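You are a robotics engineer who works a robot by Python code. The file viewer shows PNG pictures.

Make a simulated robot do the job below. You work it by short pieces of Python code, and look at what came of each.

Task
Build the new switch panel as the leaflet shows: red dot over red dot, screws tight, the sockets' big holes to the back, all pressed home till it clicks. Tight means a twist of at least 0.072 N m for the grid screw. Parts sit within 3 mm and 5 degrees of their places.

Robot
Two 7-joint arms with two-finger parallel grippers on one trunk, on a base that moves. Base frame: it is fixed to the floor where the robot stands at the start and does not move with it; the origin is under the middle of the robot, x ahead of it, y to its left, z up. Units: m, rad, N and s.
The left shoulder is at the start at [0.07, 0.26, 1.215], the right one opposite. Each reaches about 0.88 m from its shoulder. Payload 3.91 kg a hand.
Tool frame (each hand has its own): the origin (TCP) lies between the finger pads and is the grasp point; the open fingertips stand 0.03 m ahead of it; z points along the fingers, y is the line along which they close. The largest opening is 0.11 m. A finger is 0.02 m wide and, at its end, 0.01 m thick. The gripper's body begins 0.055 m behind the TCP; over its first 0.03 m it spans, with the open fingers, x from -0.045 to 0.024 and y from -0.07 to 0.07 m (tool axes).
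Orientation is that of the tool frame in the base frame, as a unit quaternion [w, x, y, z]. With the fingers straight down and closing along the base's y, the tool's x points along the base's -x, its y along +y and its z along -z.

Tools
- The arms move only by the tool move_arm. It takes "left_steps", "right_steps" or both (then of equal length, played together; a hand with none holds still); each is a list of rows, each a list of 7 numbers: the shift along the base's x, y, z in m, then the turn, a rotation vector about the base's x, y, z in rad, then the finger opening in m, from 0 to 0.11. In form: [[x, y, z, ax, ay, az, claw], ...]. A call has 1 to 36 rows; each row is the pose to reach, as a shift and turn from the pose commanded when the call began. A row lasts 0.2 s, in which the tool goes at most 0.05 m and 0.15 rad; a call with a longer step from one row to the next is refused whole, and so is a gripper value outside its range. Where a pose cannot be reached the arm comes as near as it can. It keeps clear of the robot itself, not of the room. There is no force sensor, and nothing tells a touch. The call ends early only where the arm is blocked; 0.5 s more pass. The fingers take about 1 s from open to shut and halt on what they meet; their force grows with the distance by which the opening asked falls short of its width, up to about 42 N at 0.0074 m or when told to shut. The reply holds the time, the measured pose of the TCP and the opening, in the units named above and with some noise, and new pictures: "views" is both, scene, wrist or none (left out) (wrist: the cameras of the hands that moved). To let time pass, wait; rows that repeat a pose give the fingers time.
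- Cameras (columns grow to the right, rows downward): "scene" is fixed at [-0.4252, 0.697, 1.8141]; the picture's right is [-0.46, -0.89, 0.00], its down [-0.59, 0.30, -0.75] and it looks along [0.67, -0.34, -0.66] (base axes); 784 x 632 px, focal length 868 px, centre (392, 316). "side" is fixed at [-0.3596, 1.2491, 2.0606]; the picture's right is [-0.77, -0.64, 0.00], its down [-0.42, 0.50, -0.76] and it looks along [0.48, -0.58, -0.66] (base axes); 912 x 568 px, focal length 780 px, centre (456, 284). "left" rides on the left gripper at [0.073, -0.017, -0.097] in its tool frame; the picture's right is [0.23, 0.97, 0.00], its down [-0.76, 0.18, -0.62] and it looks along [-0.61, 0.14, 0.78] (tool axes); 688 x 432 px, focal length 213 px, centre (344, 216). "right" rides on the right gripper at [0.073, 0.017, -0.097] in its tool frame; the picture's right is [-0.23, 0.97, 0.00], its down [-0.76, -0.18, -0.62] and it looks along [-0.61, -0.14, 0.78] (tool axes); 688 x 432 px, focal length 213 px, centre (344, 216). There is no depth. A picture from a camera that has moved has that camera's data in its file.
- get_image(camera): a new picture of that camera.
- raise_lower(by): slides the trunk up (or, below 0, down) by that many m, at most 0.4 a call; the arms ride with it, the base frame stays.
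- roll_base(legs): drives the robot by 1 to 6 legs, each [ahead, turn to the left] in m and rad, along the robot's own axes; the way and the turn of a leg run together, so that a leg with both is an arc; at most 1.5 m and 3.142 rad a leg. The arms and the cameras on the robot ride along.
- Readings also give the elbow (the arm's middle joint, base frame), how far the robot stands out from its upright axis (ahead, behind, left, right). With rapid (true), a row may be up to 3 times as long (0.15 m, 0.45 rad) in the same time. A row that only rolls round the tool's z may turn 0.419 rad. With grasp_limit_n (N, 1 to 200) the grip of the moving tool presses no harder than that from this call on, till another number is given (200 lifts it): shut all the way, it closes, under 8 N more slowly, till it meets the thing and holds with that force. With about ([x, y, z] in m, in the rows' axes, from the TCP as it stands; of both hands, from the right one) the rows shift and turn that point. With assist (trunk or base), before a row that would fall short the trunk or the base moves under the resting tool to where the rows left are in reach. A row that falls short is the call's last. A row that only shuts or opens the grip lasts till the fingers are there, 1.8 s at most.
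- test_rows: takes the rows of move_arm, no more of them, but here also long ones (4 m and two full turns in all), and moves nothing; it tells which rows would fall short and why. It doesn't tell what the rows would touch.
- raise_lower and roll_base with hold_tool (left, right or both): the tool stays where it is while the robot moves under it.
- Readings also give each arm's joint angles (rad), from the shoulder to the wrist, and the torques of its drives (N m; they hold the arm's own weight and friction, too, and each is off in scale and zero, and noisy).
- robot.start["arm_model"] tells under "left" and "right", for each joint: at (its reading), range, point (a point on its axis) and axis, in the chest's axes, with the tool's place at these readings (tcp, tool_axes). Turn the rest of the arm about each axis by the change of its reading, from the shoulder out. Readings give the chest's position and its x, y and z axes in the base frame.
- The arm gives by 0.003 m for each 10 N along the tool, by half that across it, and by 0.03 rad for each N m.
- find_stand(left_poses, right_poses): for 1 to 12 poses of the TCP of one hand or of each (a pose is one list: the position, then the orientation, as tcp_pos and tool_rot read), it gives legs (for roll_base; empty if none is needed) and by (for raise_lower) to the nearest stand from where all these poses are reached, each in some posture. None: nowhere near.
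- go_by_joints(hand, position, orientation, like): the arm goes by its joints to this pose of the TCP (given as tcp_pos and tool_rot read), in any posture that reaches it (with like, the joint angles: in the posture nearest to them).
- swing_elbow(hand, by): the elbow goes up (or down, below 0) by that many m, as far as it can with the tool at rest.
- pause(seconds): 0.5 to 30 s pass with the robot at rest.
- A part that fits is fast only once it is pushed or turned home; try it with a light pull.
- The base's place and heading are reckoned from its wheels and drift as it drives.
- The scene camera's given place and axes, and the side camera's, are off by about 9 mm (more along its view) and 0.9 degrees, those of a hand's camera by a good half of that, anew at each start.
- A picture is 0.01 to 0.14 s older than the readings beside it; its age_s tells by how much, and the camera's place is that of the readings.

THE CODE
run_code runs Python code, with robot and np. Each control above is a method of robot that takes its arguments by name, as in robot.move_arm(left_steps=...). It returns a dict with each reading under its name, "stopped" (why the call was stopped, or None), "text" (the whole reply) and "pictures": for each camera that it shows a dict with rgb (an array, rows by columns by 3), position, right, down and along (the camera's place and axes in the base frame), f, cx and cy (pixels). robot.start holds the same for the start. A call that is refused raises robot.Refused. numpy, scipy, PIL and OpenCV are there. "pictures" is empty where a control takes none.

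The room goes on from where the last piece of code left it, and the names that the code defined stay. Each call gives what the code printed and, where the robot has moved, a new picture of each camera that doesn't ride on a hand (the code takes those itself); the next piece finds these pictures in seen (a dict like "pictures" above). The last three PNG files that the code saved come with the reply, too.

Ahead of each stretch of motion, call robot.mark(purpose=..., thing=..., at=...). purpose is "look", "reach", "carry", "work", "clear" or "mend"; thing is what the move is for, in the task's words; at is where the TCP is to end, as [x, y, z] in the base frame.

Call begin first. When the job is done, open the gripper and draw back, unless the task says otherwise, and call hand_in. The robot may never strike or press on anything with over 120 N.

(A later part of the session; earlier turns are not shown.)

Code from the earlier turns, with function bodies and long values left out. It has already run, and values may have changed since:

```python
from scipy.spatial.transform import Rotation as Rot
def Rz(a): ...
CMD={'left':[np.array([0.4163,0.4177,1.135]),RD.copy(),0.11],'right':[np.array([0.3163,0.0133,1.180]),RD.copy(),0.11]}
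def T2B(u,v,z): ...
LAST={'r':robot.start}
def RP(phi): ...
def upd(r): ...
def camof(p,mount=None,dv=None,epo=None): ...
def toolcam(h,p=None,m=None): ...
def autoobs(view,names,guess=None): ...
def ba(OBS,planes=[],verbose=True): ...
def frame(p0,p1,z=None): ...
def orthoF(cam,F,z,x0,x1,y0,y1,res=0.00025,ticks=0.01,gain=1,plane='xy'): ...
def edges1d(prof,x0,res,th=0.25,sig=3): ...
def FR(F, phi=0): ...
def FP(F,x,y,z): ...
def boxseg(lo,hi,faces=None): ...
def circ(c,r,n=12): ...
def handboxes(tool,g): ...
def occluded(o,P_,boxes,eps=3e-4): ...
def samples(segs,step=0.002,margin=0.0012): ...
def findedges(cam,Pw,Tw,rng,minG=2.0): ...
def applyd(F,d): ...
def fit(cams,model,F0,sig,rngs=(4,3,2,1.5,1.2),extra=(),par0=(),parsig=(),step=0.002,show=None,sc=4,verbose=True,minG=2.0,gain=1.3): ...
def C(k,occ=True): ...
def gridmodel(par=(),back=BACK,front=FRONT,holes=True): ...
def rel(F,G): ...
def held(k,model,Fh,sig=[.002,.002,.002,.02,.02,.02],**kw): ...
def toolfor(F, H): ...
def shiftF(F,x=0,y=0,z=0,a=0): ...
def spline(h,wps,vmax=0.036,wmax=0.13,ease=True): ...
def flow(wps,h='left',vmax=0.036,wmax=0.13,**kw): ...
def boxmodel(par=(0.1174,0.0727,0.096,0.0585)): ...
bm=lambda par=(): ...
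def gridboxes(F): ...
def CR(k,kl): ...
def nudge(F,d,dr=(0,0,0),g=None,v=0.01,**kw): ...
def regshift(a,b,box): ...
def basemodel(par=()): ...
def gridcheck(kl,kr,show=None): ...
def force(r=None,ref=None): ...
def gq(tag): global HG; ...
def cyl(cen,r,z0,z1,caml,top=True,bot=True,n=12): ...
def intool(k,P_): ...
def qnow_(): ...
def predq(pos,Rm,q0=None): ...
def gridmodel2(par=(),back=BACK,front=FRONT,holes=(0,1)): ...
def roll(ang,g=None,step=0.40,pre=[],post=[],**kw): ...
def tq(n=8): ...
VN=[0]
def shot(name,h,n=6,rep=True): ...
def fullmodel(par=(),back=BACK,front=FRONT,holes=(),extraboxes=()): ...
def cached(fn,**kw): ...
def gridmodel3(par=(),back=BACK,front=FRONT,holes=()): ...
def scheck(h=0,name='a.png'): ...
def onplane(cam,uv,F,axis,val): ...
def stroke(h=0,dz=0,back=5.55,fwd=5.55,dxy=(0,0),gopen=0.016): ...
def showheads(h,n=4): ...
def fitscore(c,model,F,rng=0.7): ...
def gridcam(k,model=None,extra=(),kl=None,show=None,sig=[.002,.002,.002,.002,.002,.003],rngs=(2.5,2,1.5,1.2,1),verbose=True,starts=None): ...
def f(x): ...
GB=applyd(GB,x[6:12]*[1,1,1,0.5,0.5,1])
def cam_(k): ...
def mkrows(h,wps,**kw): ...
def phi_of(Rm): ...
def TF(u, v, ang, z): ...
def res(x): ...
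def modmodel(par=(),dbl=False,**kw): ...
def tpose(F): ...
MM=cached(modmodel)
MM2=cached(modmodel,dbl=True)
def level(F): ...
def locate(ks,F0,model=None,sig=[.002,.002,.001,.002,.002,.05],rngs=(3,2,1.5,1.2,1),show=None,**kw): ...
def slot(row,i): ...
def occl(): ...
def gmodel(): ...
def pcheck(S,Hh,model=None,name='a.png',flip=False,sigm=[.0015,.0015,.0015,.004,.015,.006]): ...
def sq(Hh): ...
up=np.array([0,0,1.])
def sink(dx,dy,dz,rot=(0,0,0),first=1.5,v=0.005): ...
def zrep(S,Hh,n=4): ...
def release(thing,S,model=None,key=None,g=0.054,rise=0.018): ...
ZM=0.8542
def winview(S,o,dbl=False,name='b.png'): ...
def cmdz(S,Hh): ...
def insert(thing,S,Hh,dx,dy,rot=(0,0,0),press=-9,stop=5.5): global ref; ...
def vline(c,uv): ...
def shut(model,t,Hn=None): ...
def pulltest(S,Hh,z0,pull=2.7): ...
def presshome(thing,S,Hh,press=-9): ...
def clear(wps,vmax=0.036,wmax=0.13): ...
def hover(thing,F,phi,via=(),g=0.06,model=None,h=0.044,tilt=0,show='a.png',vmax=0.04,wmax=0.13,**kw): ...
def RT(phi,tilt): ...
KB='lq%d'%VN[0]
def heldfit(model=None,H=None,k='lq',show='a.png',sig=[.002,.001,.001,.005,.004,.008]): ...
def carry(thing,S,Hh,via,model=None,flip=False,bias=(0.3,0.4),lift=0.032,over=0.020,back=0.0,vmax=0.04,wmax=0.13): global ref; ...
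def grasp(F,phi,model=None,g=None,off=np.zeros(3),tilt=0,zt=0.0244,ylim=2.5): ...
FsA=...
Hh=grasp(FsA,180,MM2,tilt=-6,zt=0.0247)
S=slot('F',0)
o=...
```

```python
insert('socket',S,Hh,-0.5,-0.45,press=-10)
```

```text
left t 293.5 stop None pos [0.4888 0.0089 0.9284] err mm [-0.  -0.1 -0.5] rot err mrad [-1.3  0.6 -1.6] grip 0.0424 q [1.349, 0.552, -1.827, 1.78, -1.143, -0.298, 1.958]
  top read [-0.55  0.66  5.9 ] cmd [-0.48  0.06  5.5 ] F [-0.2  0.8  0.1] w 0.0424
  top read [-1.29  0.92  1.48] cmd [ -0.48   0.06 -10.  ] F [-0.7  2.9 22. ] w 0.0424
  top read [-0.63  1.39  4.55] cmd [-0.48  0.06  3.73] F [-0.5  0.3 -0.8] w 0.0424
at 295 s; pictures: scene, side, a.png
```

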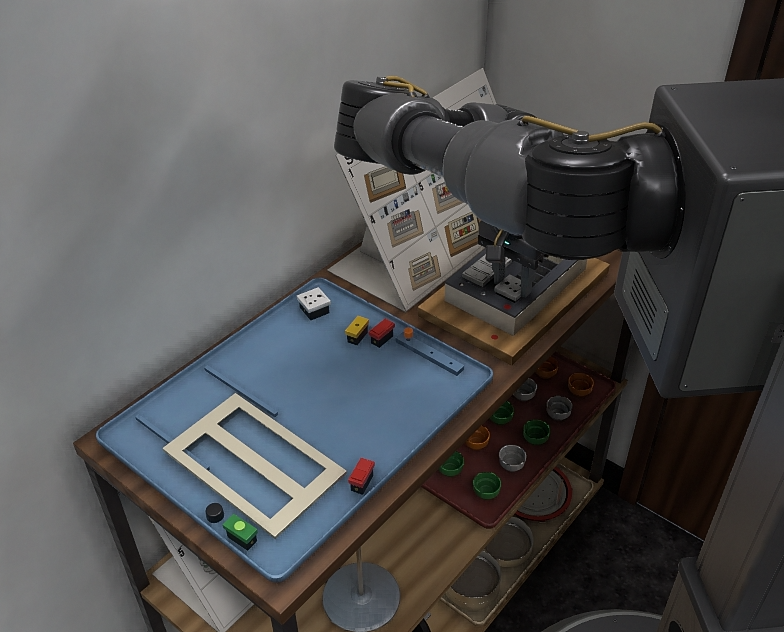

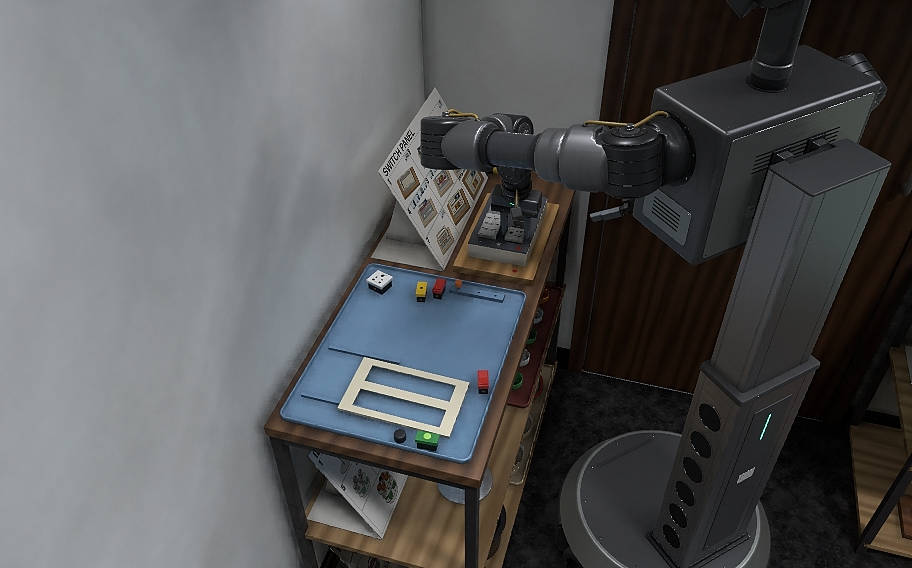

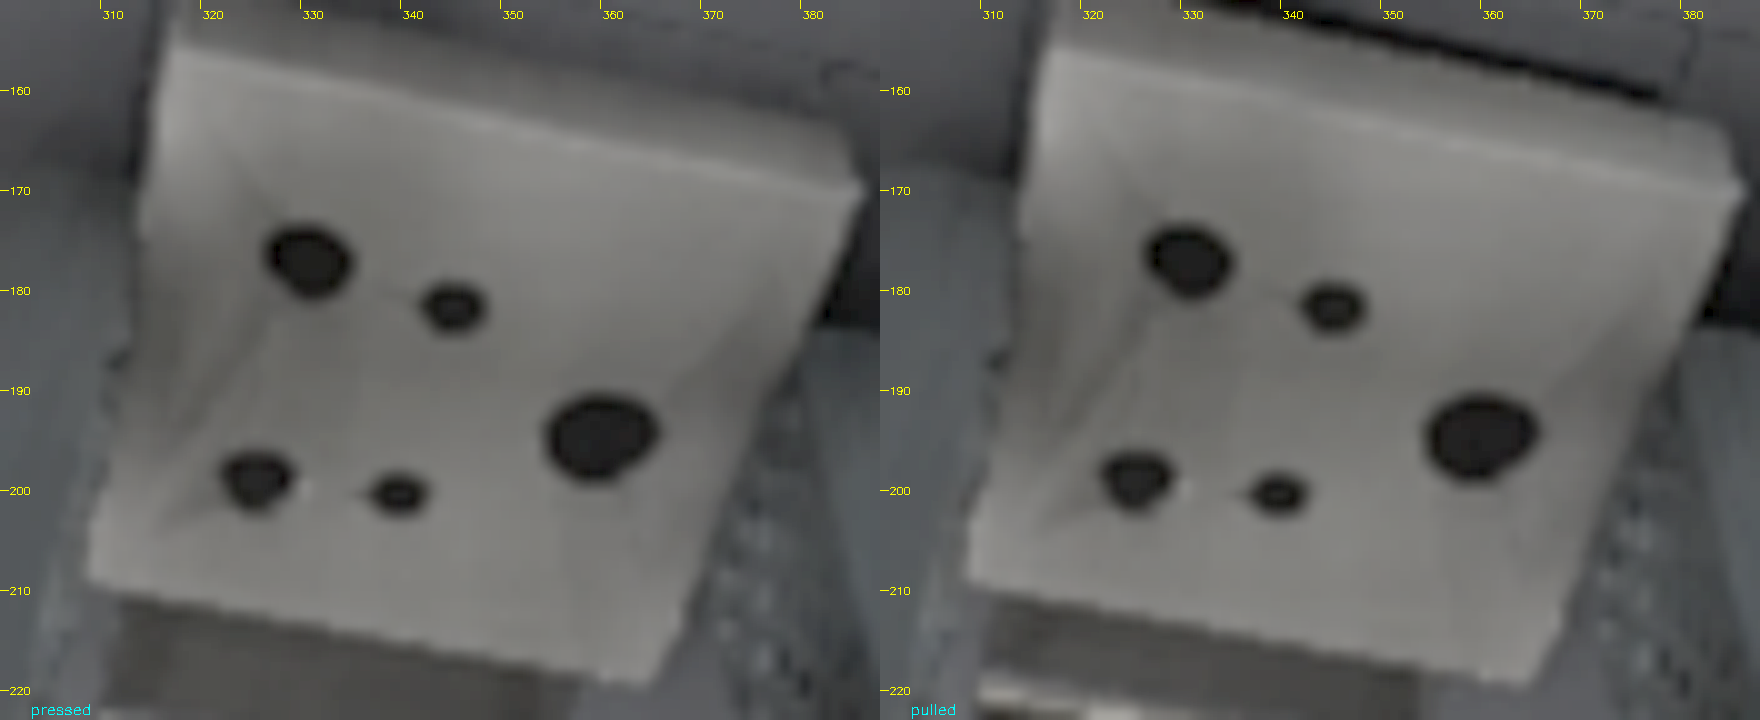

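```python
kp='lq%d'%(VN[0]-1)
o=pcheck(S,Hh,MM2,flip=True,sigm=[.0015,.0015,.0015,.004,.006,.006])
a,Ra=C(kp)['tool']; Fm=(a+Ra@Hh[0],Ra@Hh[1]); ex=occl()+[(Fm,np.array(lo)-.001,np.array(hi)+.001) for lo,hi in MM2()[1]]
cl=gridcam(kp,model=gmodel(),extra=ex,rngs=(3,2.5,2,1.5,1.2,1),show='b.png'); a,Ra=cl['tool']; print('pressed pose via hand',np.round(GB[1].T@(a+Ra@Hh[0]-S[0])*1e3,2), Rot.from_matrix(GB[1].T@Ra@Hh[1]@Rz(180)).as_rotvec()*1e3)
```

```text
lq grid seen at [-0.17  1.02 -0.21 -2.34 -0.74  0.3 ] score 264
rq grid seen at [-0.98  0.25  0.2   0.92  1.65 -2.44] score 599
fit d [-0.49  0.04 -0.79 -0.53  9.11  3.51] sd [0.07 0.09 0.1  3.22 3.58 2.96]  n [(172, 174), (147, 152)] mad [0.14, 0.23]
via hand [-0.46  0.36  4.73] | both: top [0.03 0.32 3.93] bottom [0.27 0.32] rot [-0.  -8.3  0.3] | cmd [-0.48  0.06  3.73] F [-0.5  0.3 -0.8]
lq81 grid seen at [-0.41  0.92  0.67 -2.37 -1.16  0.3 ] score 259
pressed pose via hand [-0.88  0.    0.81] [ 2.7382 -2.1987 -2.881 ]
at 295 s; pictures: a.png, b.png
```

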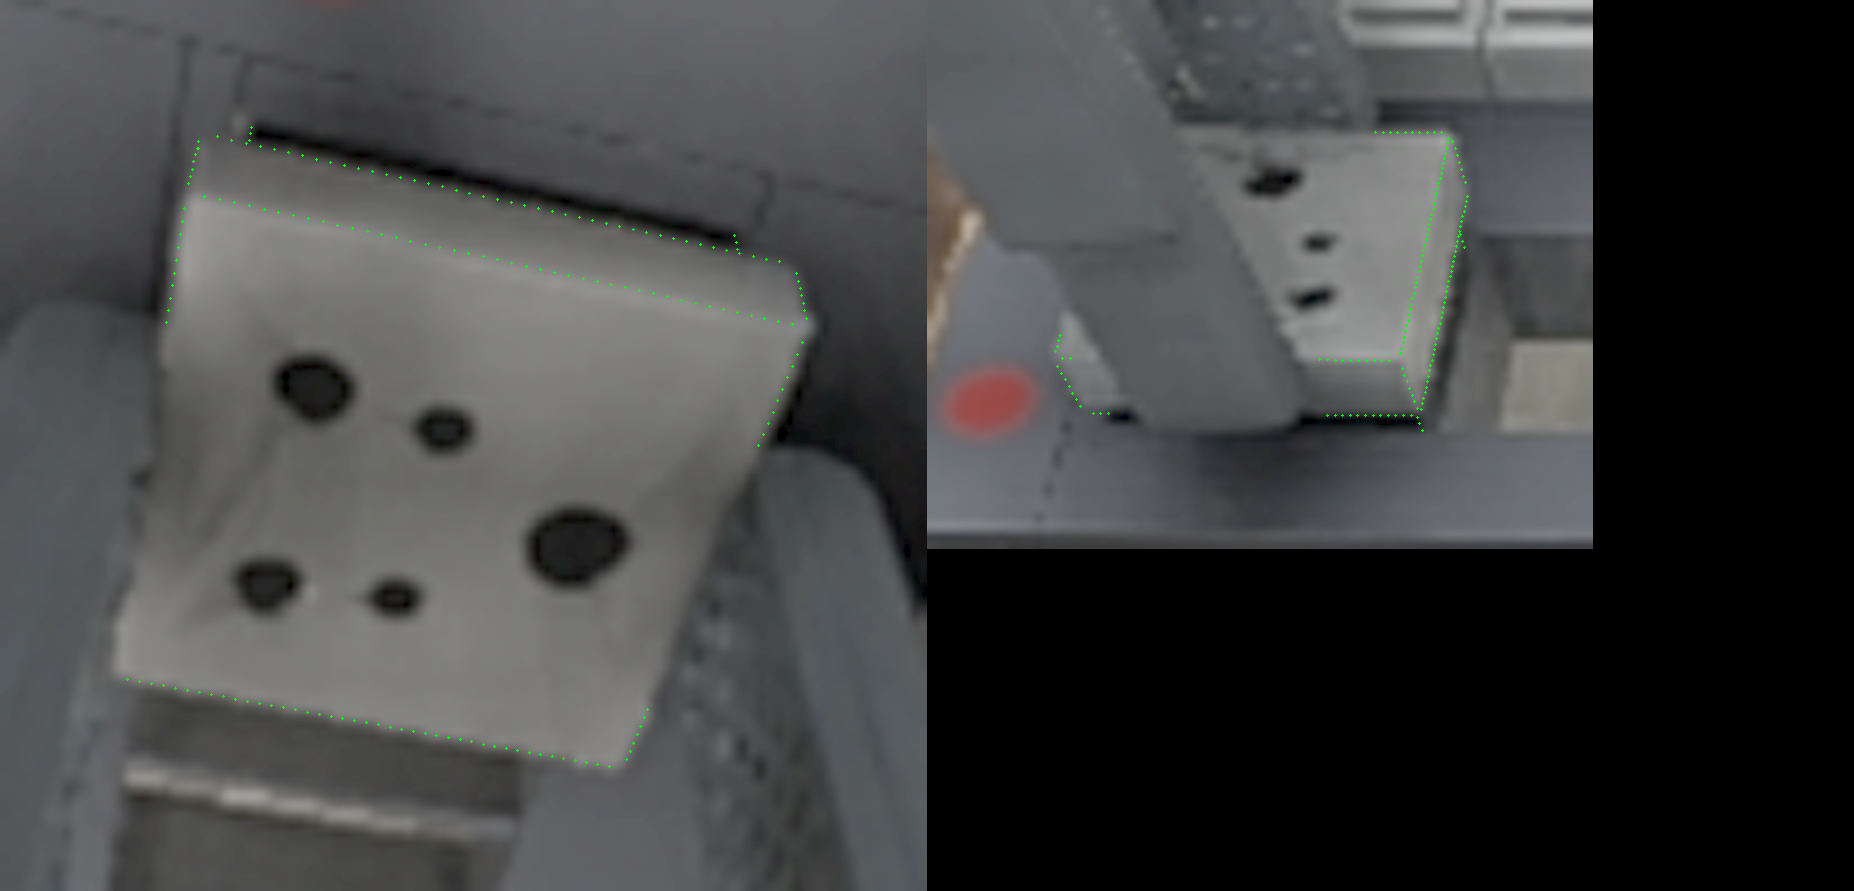

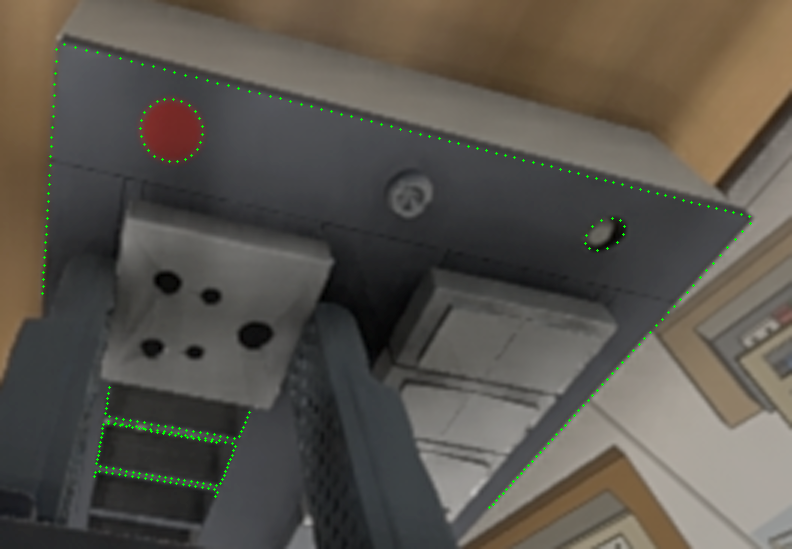

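```python
robot.mark(purpose='mend',thing='socket',at=[float(x) for x in CMD['left'][0]+0.02*up])
nudge(GB,(0.1,0,23.5-cmdz(S,Hh)),v=0.008)
ref=np.array(LAST['r']['left_joint torques'])
o=pcheck(S,Hh,MM2,flip=True,sigm=[.0015,.0015,.0015,.004,.006,.006])
```

```text
left t 296.3 stop None pos [0.4894 0.0092 0.9473] err mm [0.6 0.3 0.4] rot err mrad [-2.4 -1.  -1.5] grip 0.0424 q [1.377, 0.56, -1.803, 1.817, -1.185, -0.283, 1.991]
lq grid seen at [-0.51  0.57 -0.2  -1.69 -0.81 -2.24] score 299
rq grid seen at [ 0.21  0.21  0.04 -0.81  0.66 -1.76] score 632
fit d [-0.39 -0.06 -0.61  0.28  5.01  4.48] sd [0.06 0.08 0.09 3.14 3.06 2.86]  n [(233, 237), (259, 268)] mad [0.18, 0.27]
via hand [ 0.34 -0.63 24.59] | both: top [ 0.74 -0.57 23.98] bottom [ 0.88 -0.56] rot [ 0.2 -4.9  2.4] | cmd [-0.38  0.06 23.5 ] F [0. 0. 0.]
at 296 s; pictures: scene, side, a.png
```

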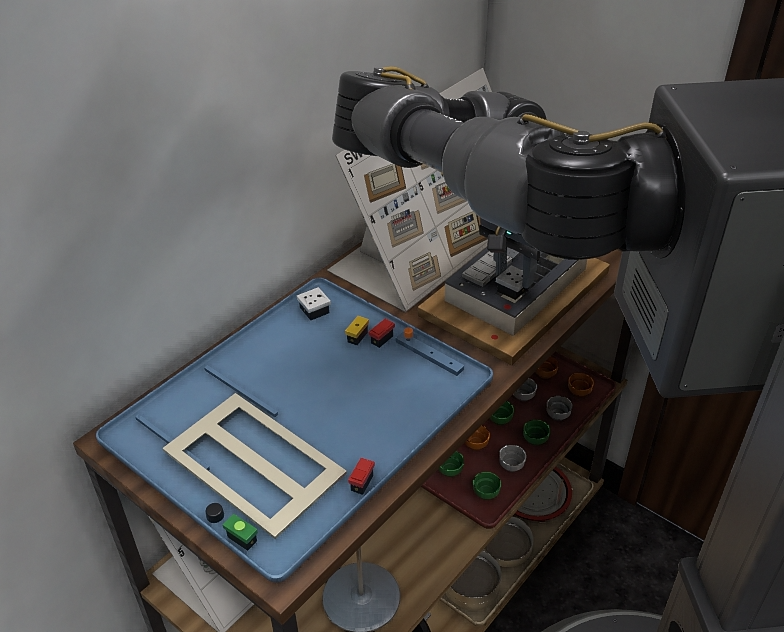

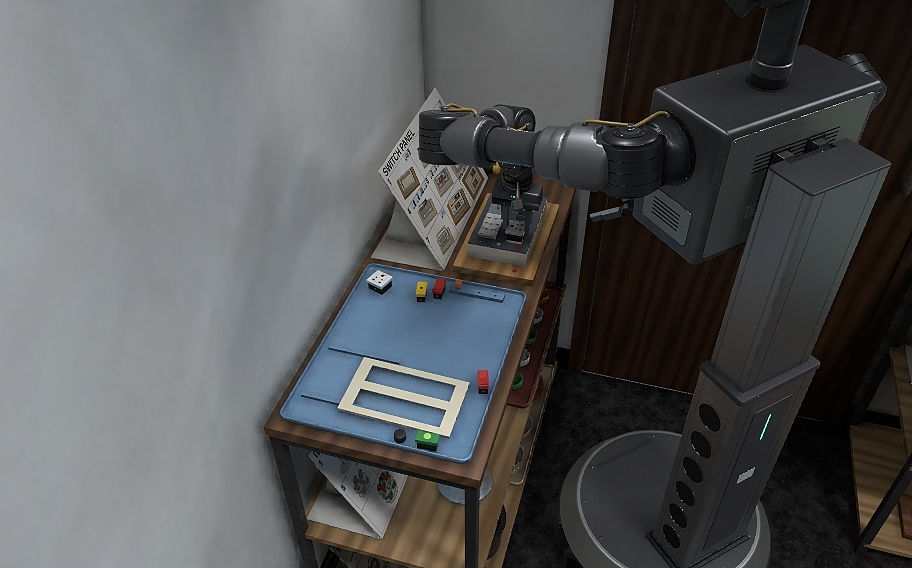

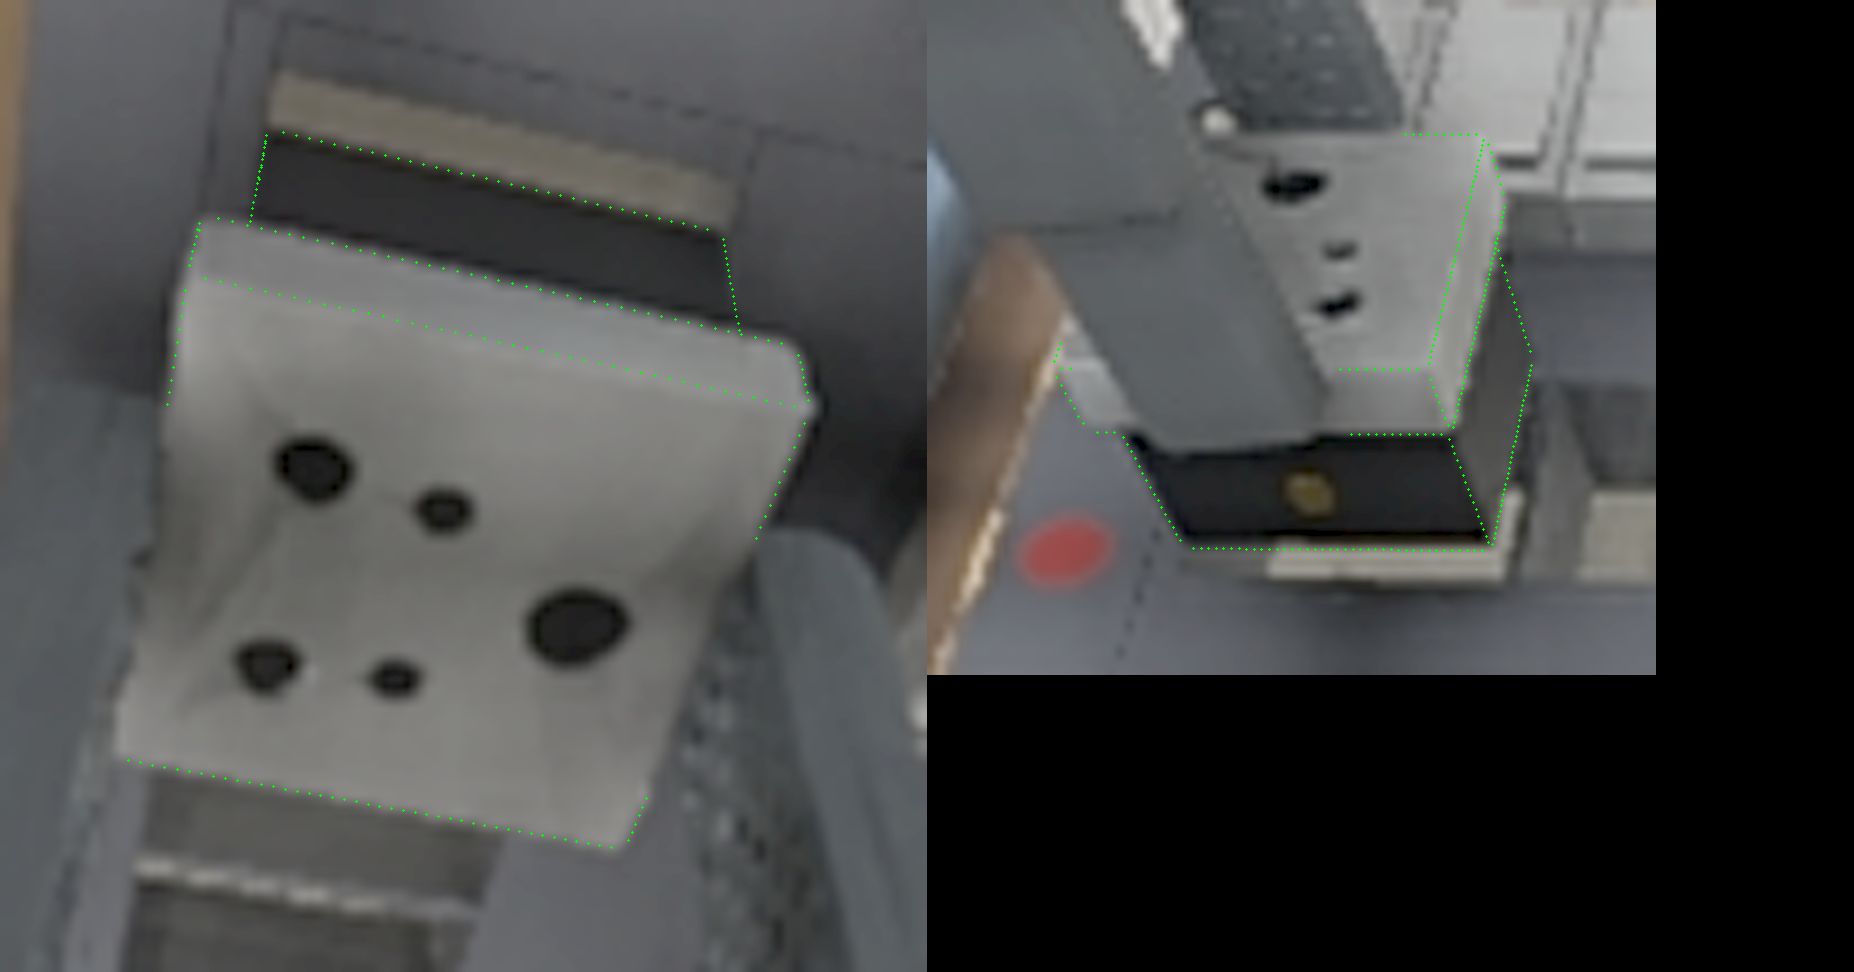

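```python
insert('socket',S,Hh,-0.05,0.1,press=-12)
```

```text
left t 297.6 stop None pos [0.4894 0.0094 0.929 ] err mm [0.5 0.4 0.1] rot err mrad [ 0.9  3.9 -2.8] grip 0.0424 q [1.368, 0.55, -1.843, 1.787, -1.14, -0.288, 1.969]
  top read [-0.55  0.53  5.71] cmd [-0.43  0.16  5.5 ] F [-1.3  1.9  1.6] w 0.0424
  top read [-0.29  0.45  0.46] cmd [ -0.43   0.16 -12.  ] F [-0.3  3.3 24.9] w 0.0424
  top read [-0.21  0.45  0.5 ] cmd [-0.43  0.16  3.02] F [-0.5 -1.7 -6.1] w 0.0424
at 300 s; pictures: scene, side, a.png
```

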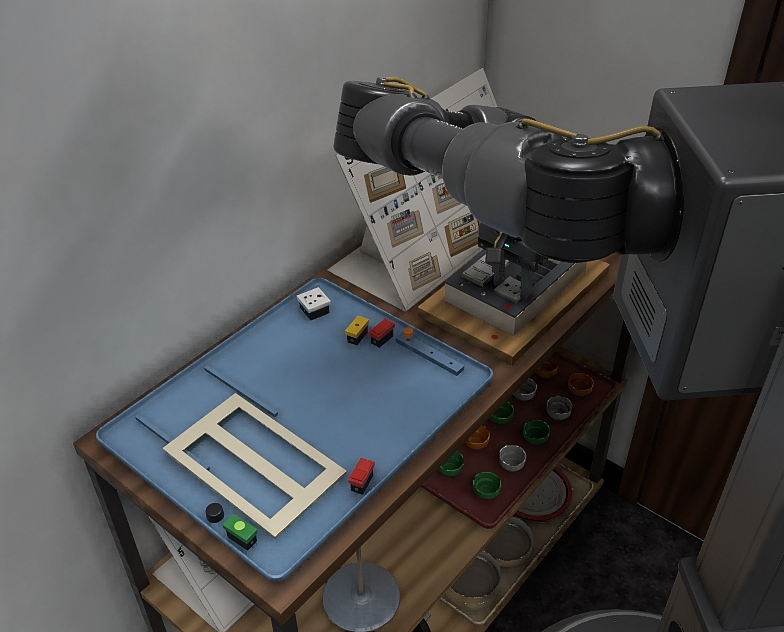

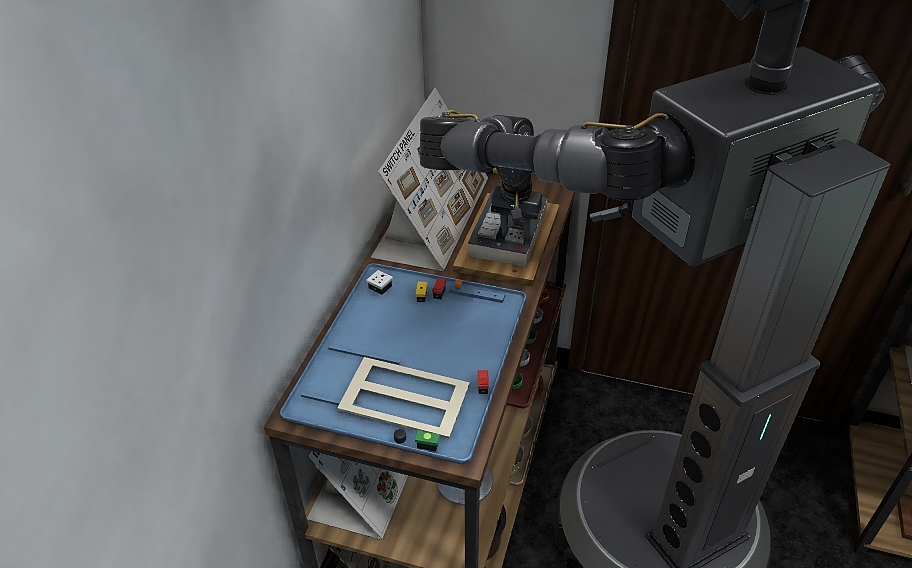

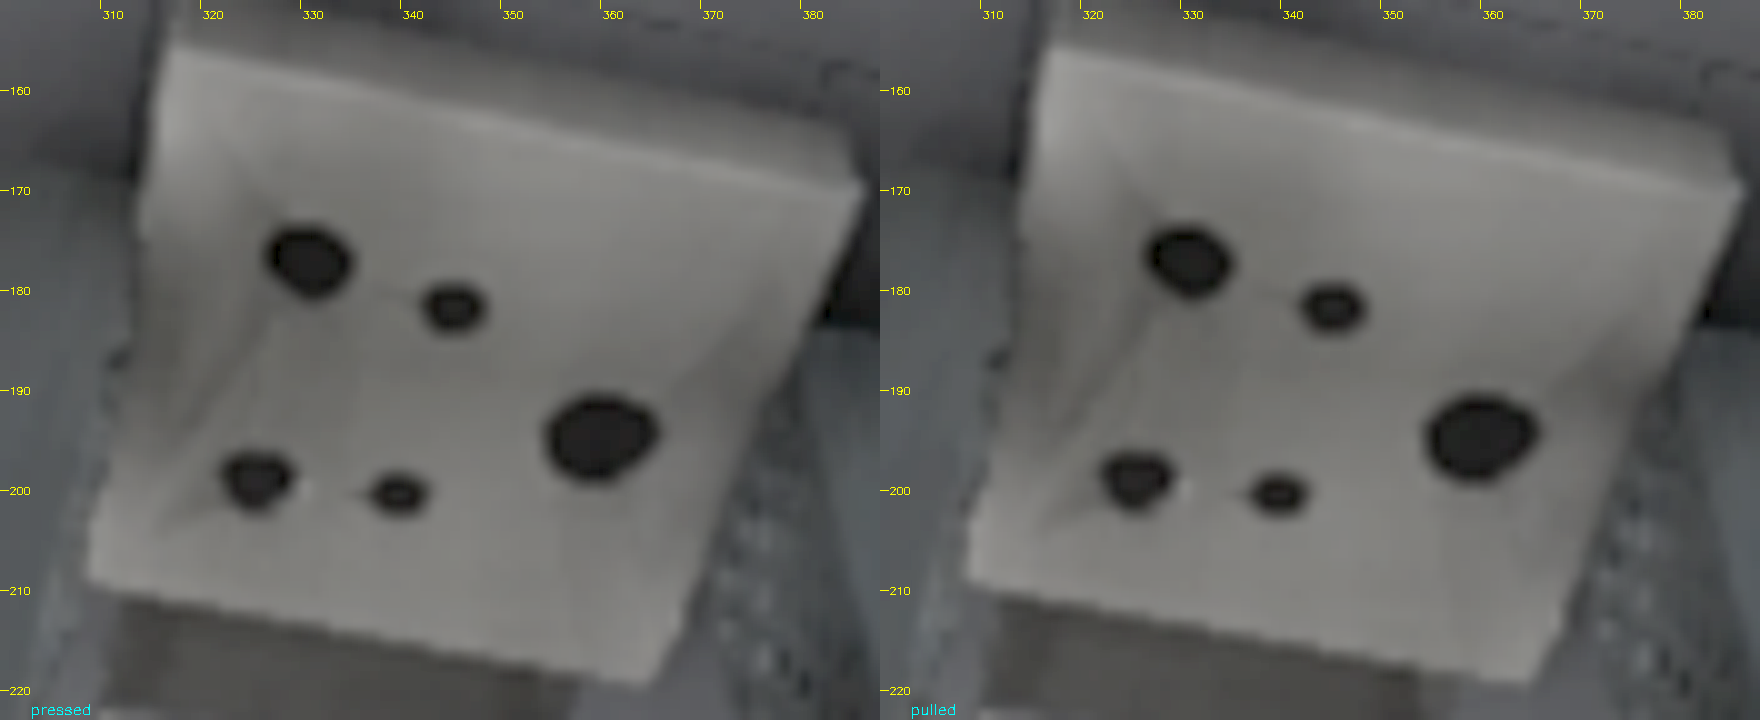

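```python
release('socket',S,MM2,key=('F',0),rise=0.02)
Fr=locate(['lq32'],TF(0.011,0.593,0,ZM),sig=[.003,.003,.001,.002,.002,.06],rngs=(4,3,2,1.5,1.2,1))
Fy=locate(['lq32'],TF(-0.011,0.631,9,ZM),sig=[.003,.003,.001,.002,.002,.06],rngs=(4,3,2,1.5,1.2,1),extra=[(Fr,lo,hi) for lo,hi in MM()[1]])
Fr=hover('red switch',(Fr[0]*[1,1,0]+[0,0,ZM],Fr[1]),180,via=[(T2B(0.13,0.47,0.953),RT(165,-4),0.056),(T2B(0.035,0.555,0.94),RT(115,0),0.056)],g=0.056,wmax=0.14)
```

```text
fit d [-1.05 -0.44  0.09 -0.92  0.85 -0.67] sd [0.57 0.23 0.42 1.82 1.93 7.24]  n [(219, 304)] mad [0.21]
pose ([0.0106, 0.5941, 0.8543], -0.04)
fit d [ 0.72 -0.22  0.66 -0.17  1.3  46.29] sd [0.67 0.27 0.42 1.75 1.89 6.05]  n [(257, 284)] mad [0.22]
pose ([-0.0111, 0.6303, 0.8549], 11.65)
rows 13 wall mm 129.9 leaflet mm 53.8
left t 303.9 stop None pos [0.5495 0.2287 0.8988] err mm [0.5 1.5 0.6] rot err mrad [-2.  -0.4  1.4] grip 0.0557 q [1.421, 0.941, -2.061, 1.655, -0.965, -0.134, -0.086]
lq tool-cmd mm [0.76 1.63 0.94] mrad [-1.4  1.8  1.2] meas-cam [-0.49 -0.24 -0.67]
fit d [ 1.   -0.05 -1.45 -0.24  0.54  3.4 ] sd [0.22 0.09 0.41 1.96 1.96 5.23]  n [(226, 255)] mad [0.2]
pose ([0.0105, 0.593, 0.8527], 0.16)
elbow [-0.1824  0.575   1.3014]
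at 304 s; pictures: scene, side, a.png, b.png
```

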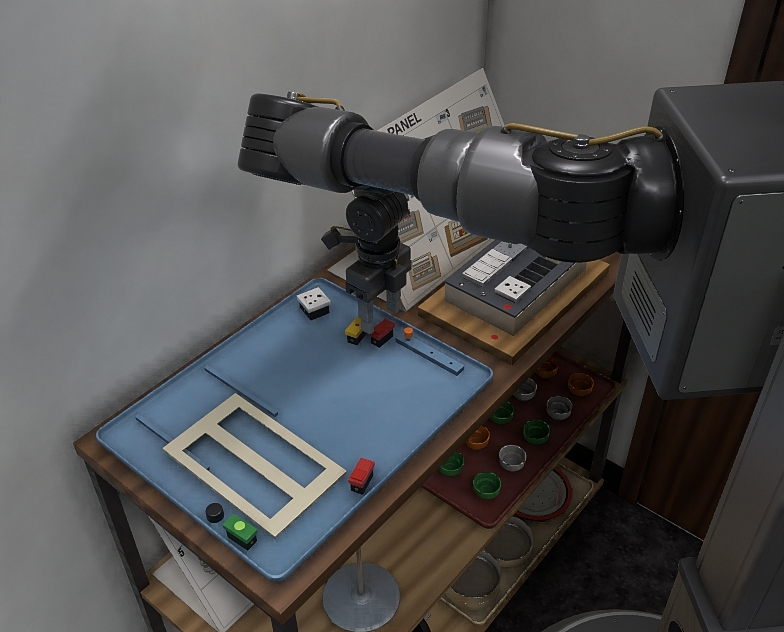

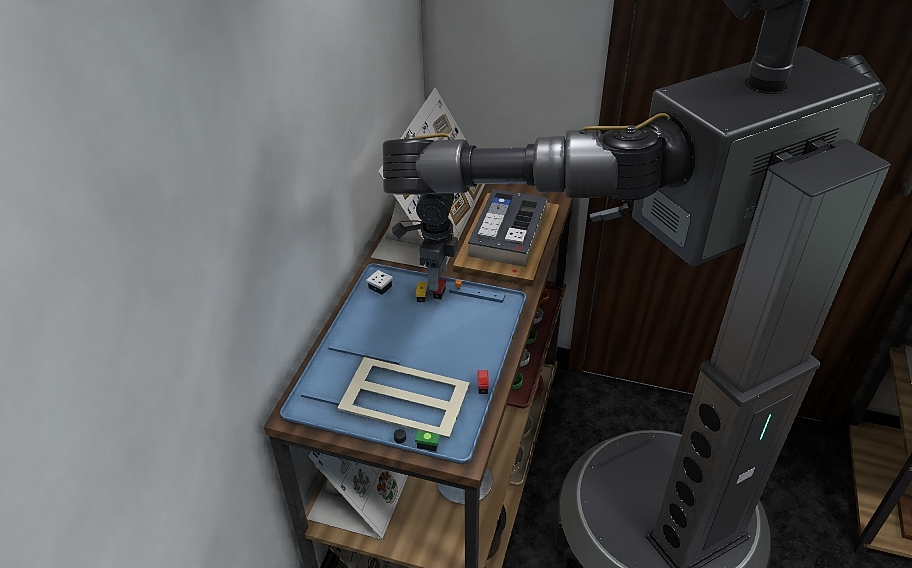

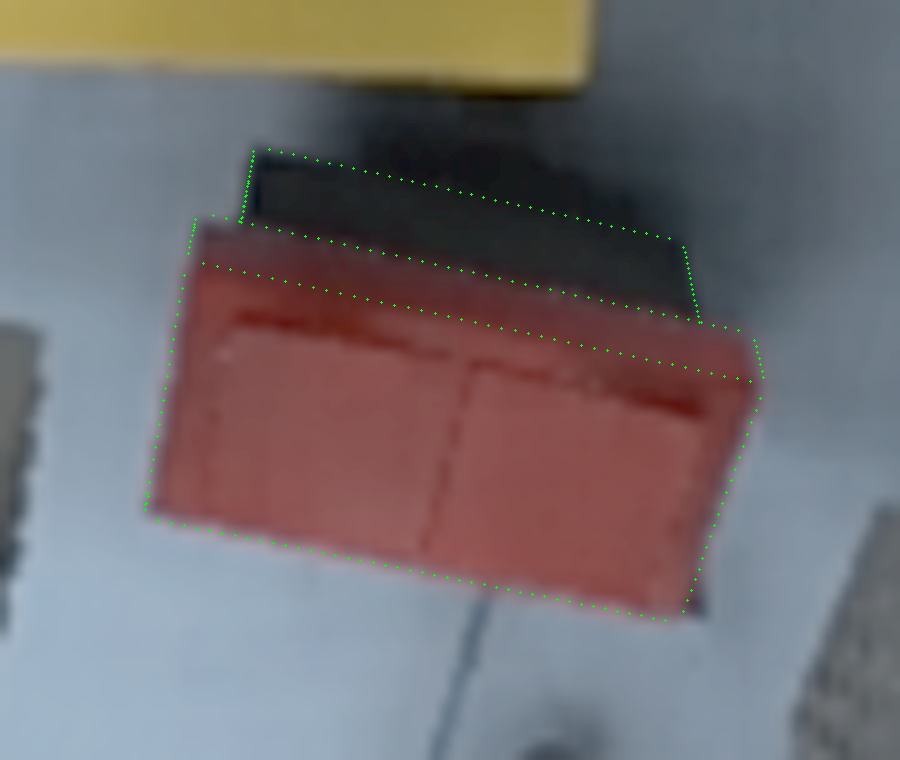

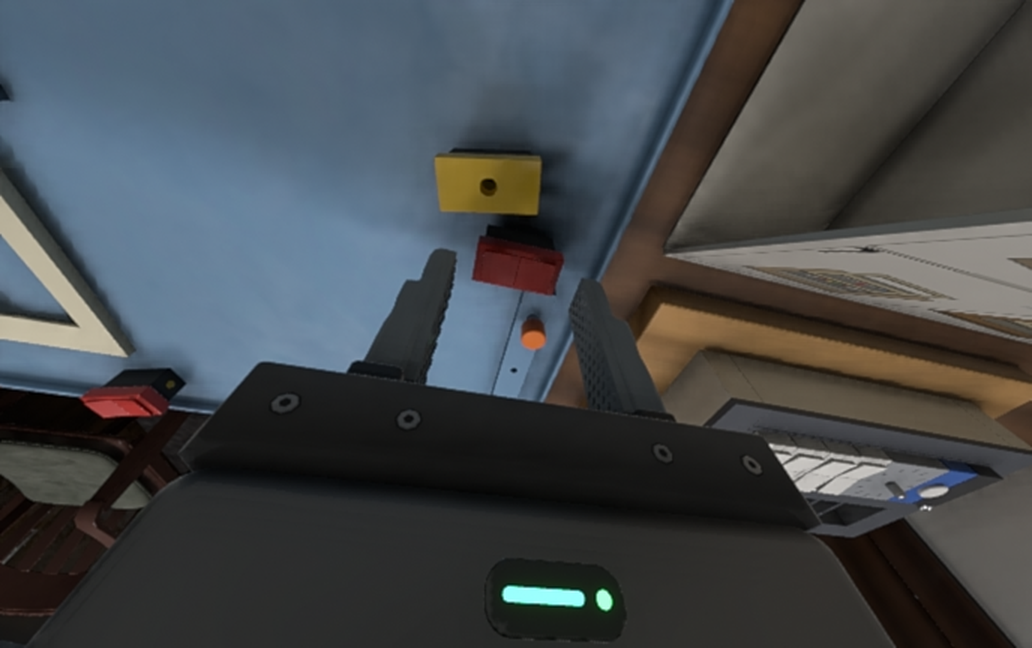

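```python
KR='lq%d'%VN[0]
def relocate(F,model=None,k='lq',**kw): return locate([k],(F[0]*[1,1,0]+[0,0,ZM],F[1]),model,sig=[.002,.002,.0003,.002,.002,.03],rngs=(2.5,2,1.5,1.2,1),**kw)
Fr=relocate(Fr); Fy=relocate(Fy,k=KR)
Hh=grasp(Fr,180)
S=slot('F',1)
o=carry('red switch',S,Hh,[(T2B(0.035,0.555,0.945),RP(112)),(T2B(0.14,0.468,0.968),RP(162))],flip=True,bias=(0.1,0.4),lift=0.038,wmax=0.14)
winview(S,o)
```

```text
fit d [-0.58 -0.15 -0.3  -0.39  0.45  4.36] sd [0.14 0.09 0.26 1.96 1.96 5.77]  n [(226, 255)] mad [0.26]
pose ([0.0104, 0.5936, 0.8539], 0.41)
fit d [ 0.05  0.2   0.03 -0.04  1.79 -3.04] sd [0.07 0.07 0.23 1.96 1.91 3.6 ]  n [(233, 236)] mad [0.23]
pose ([-0.0109, 0.6302, 0.8542], 11.48)
left t 304.8 stop None pos [0.5484 0.2294 0.8774] err mm [-0.1  2.2 -0.1] rot err mrad [-2.8  3.5  1.9] grip 0.0557 q [1.37, 0.92, -2.061, 1.606, -0.922, -0.14, -0.105]
fit d [ 0.25  0.37 -0.56 -0.19  0.47 -1.13] sd [0.19 0.07 0.31 1.94 1.98 5.17]  n [(218, 261)] mad [0.19]
pose ([0.0107, 0.5934, 0.8533], 0.34)
in tool [-1.62  2.22 24.45]
left t 305.9 stop None pos [0.5481 0.2296 0.8789] err mm [-0.4  2.4  1.4] rot err mrad [-2.8  3.5  3.8] grip 0.0427 q [1.37, 0.92, -2.061, 1.606, -0.925, -0.138, -0.101]
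fit d [ 0.58  0.14 -0.47 -0.35 -2.55  0.59] sd [0.29 0.14 0.48 4.65 3.76 4.97]  n [(158, 192)] mad [0.16]
held at [-1.04 -0.14 24.93] rot [-0.3  2.5 -0.6]
rows 15 wall mm 130.2 leaflet mm 54.5
left t 309.6 stop None pos [ 0.5025 -0.0223  0.9473] err mm [-0.5  1.5  1.1] rot err mrad [ 4.8  0.6 -2.1] grip 0.0427 q [1.452, 0.394, -1.894, 1.632, -1.21, -0.133, 2.007]
elbow [0.0198 0.5373 1.2985]
lq grid seen at [-1.22  1.04  0.9  -2.26 -0.62 -0.87] score 371
rq grid seen at [-0.74  0.51 -0.63 -0.36  1.21 -1.64] score 619
fit d [0.4  0.11 0.99 0.39 1.18 1.52] sd [0.06 0.13 0.11 3.61 3.71 3.33]  n [(170, 193), (177, 187)] mad [0.21, 0.18]
via hand [ 0.09  0.04 23.54] | both: top [-0.3  -0.08 24.53] bottom [-0.41 -0.05] rot [0.8 3.9 0. ] | cmd [ 0.12  0.41 23.2 ] F [0. 0. 0.]
at 310 s; pictures: scene, side, a.png, b.png
```

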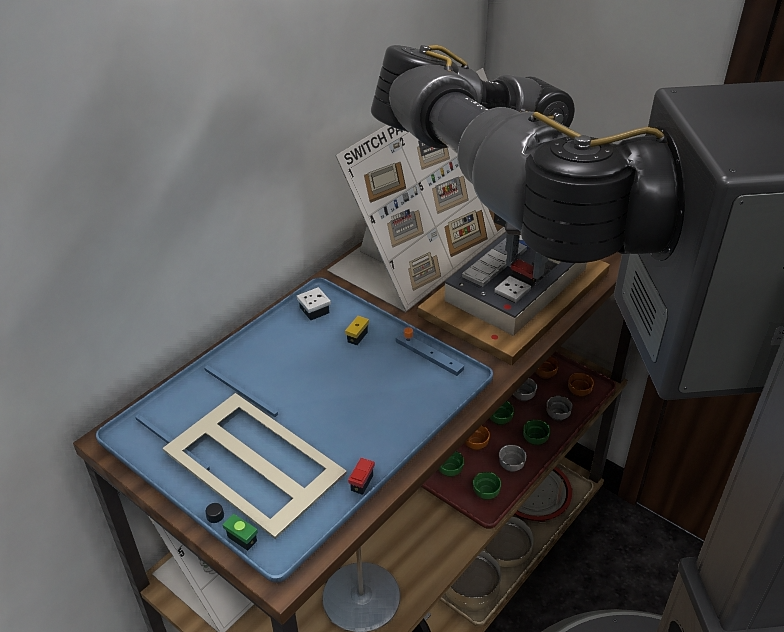

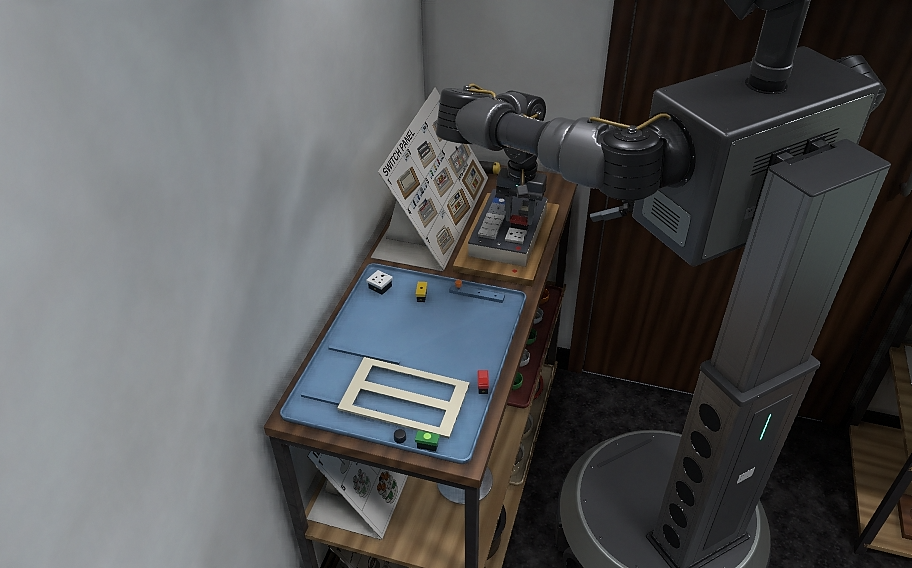

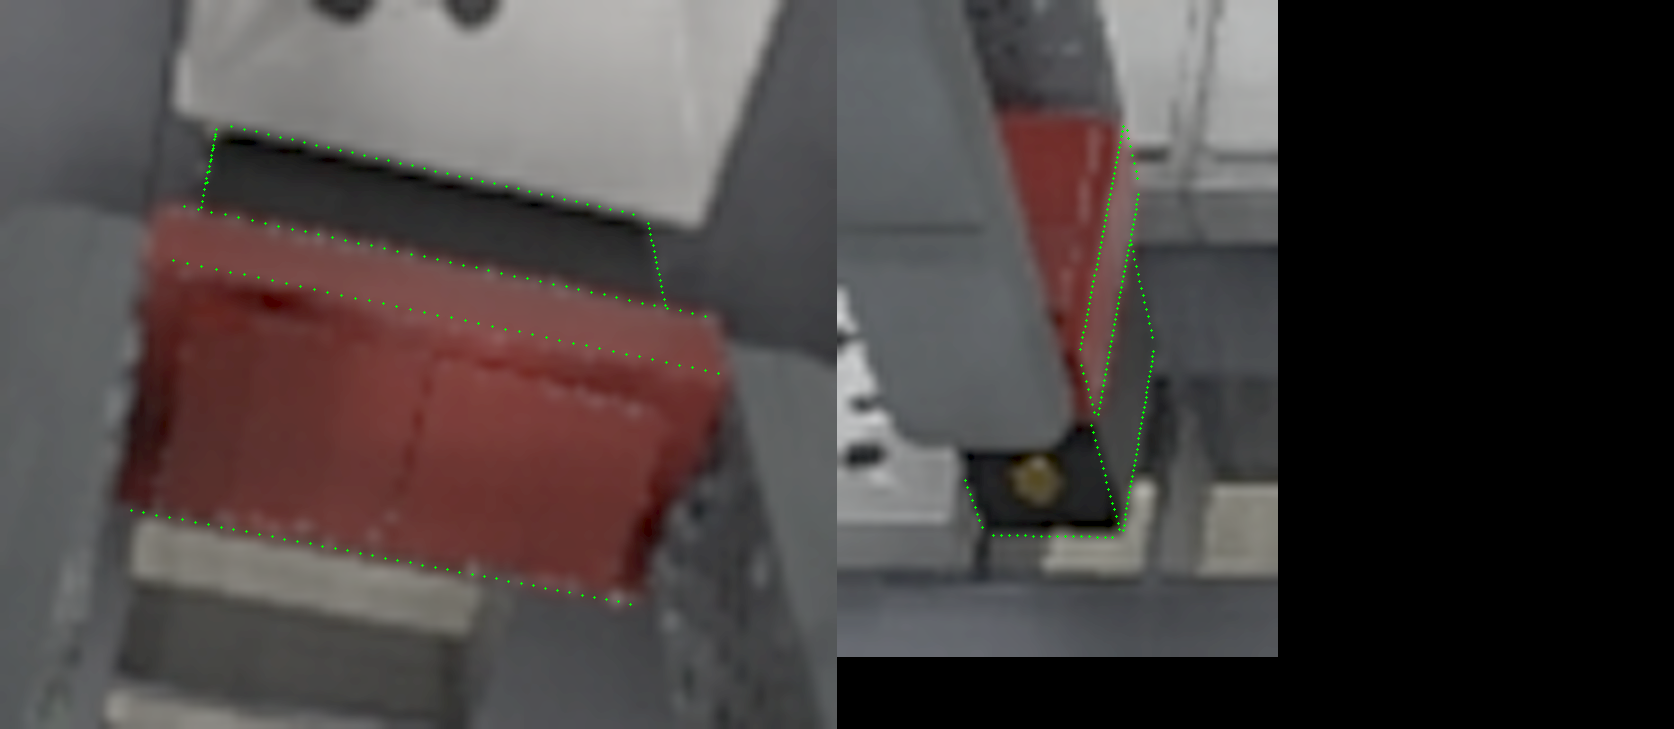

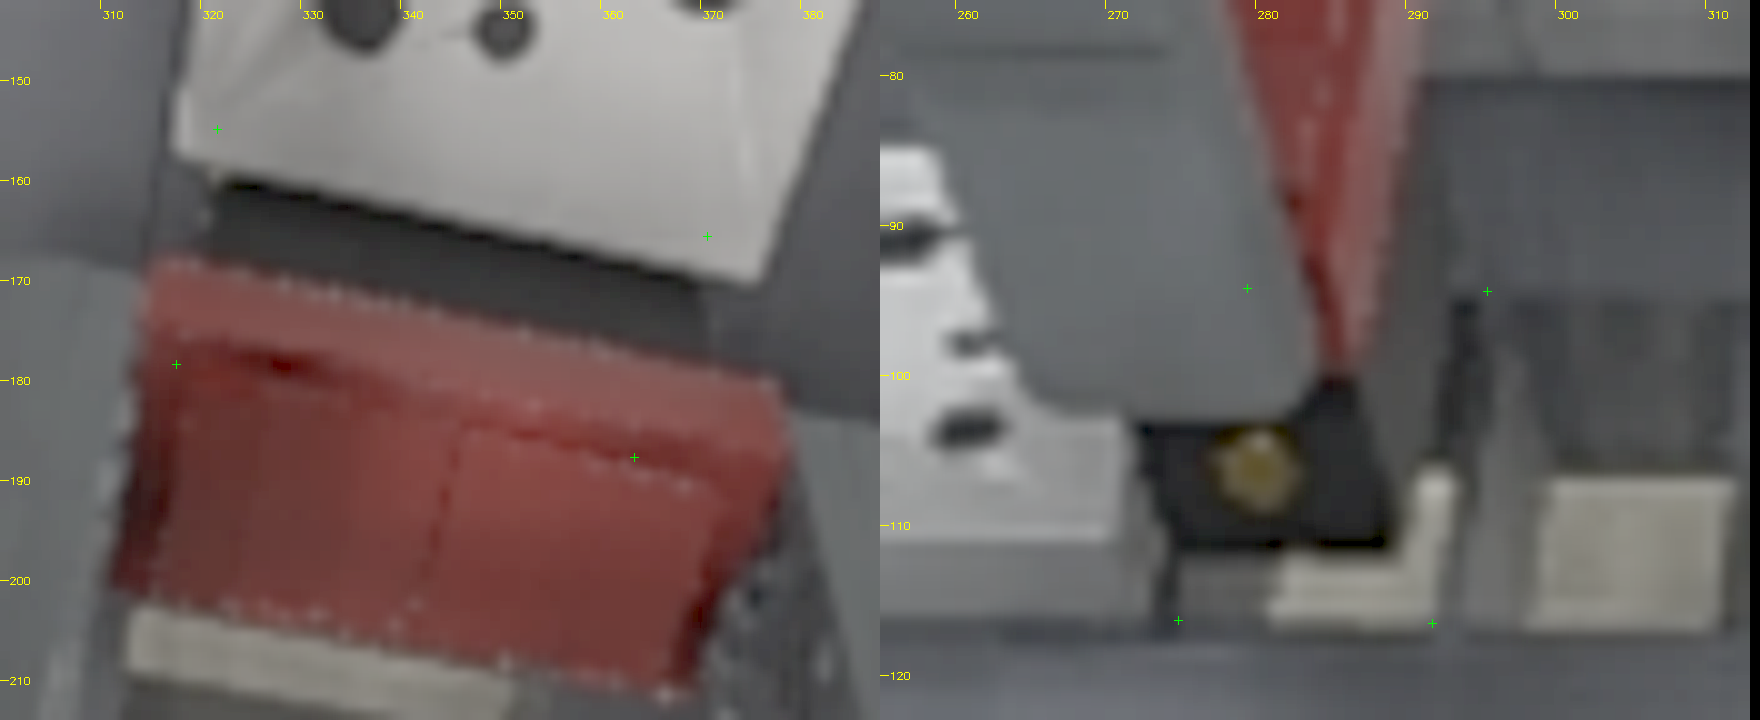

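```python
insert('red switch',S,Hh,0.4,0.0,press=-10)
```

```text
left t 310.8 stop None pos [ 0.5019 -0.0239  0.9297] err mm [-1.3  0.3  1.2] rot err mrad [ 5.9  2.3 -3.2] grip 0.0427 q [1.421, 0.386, -1.902, 1.595, -1.187, -0.148, 1.979]
  top read [-0.33  0.24  7.11] cmd [0.52 0.41 5.5 ] F [-0.4  1.2  3.3] w 0.0427
  top read [ 0.12 -0.08 -0.43] cmd [  0.52   0.41 -10.  ] F [-1.1  3.4 19.9] w 0.0427
  top read [-0.63  0.59 -0.05] cmd [0.52 0.41 2.4 ] F [-0.1 -1.2 -8.6] w 0.0427
at 313 s; pictures: scene, side, a.png
```

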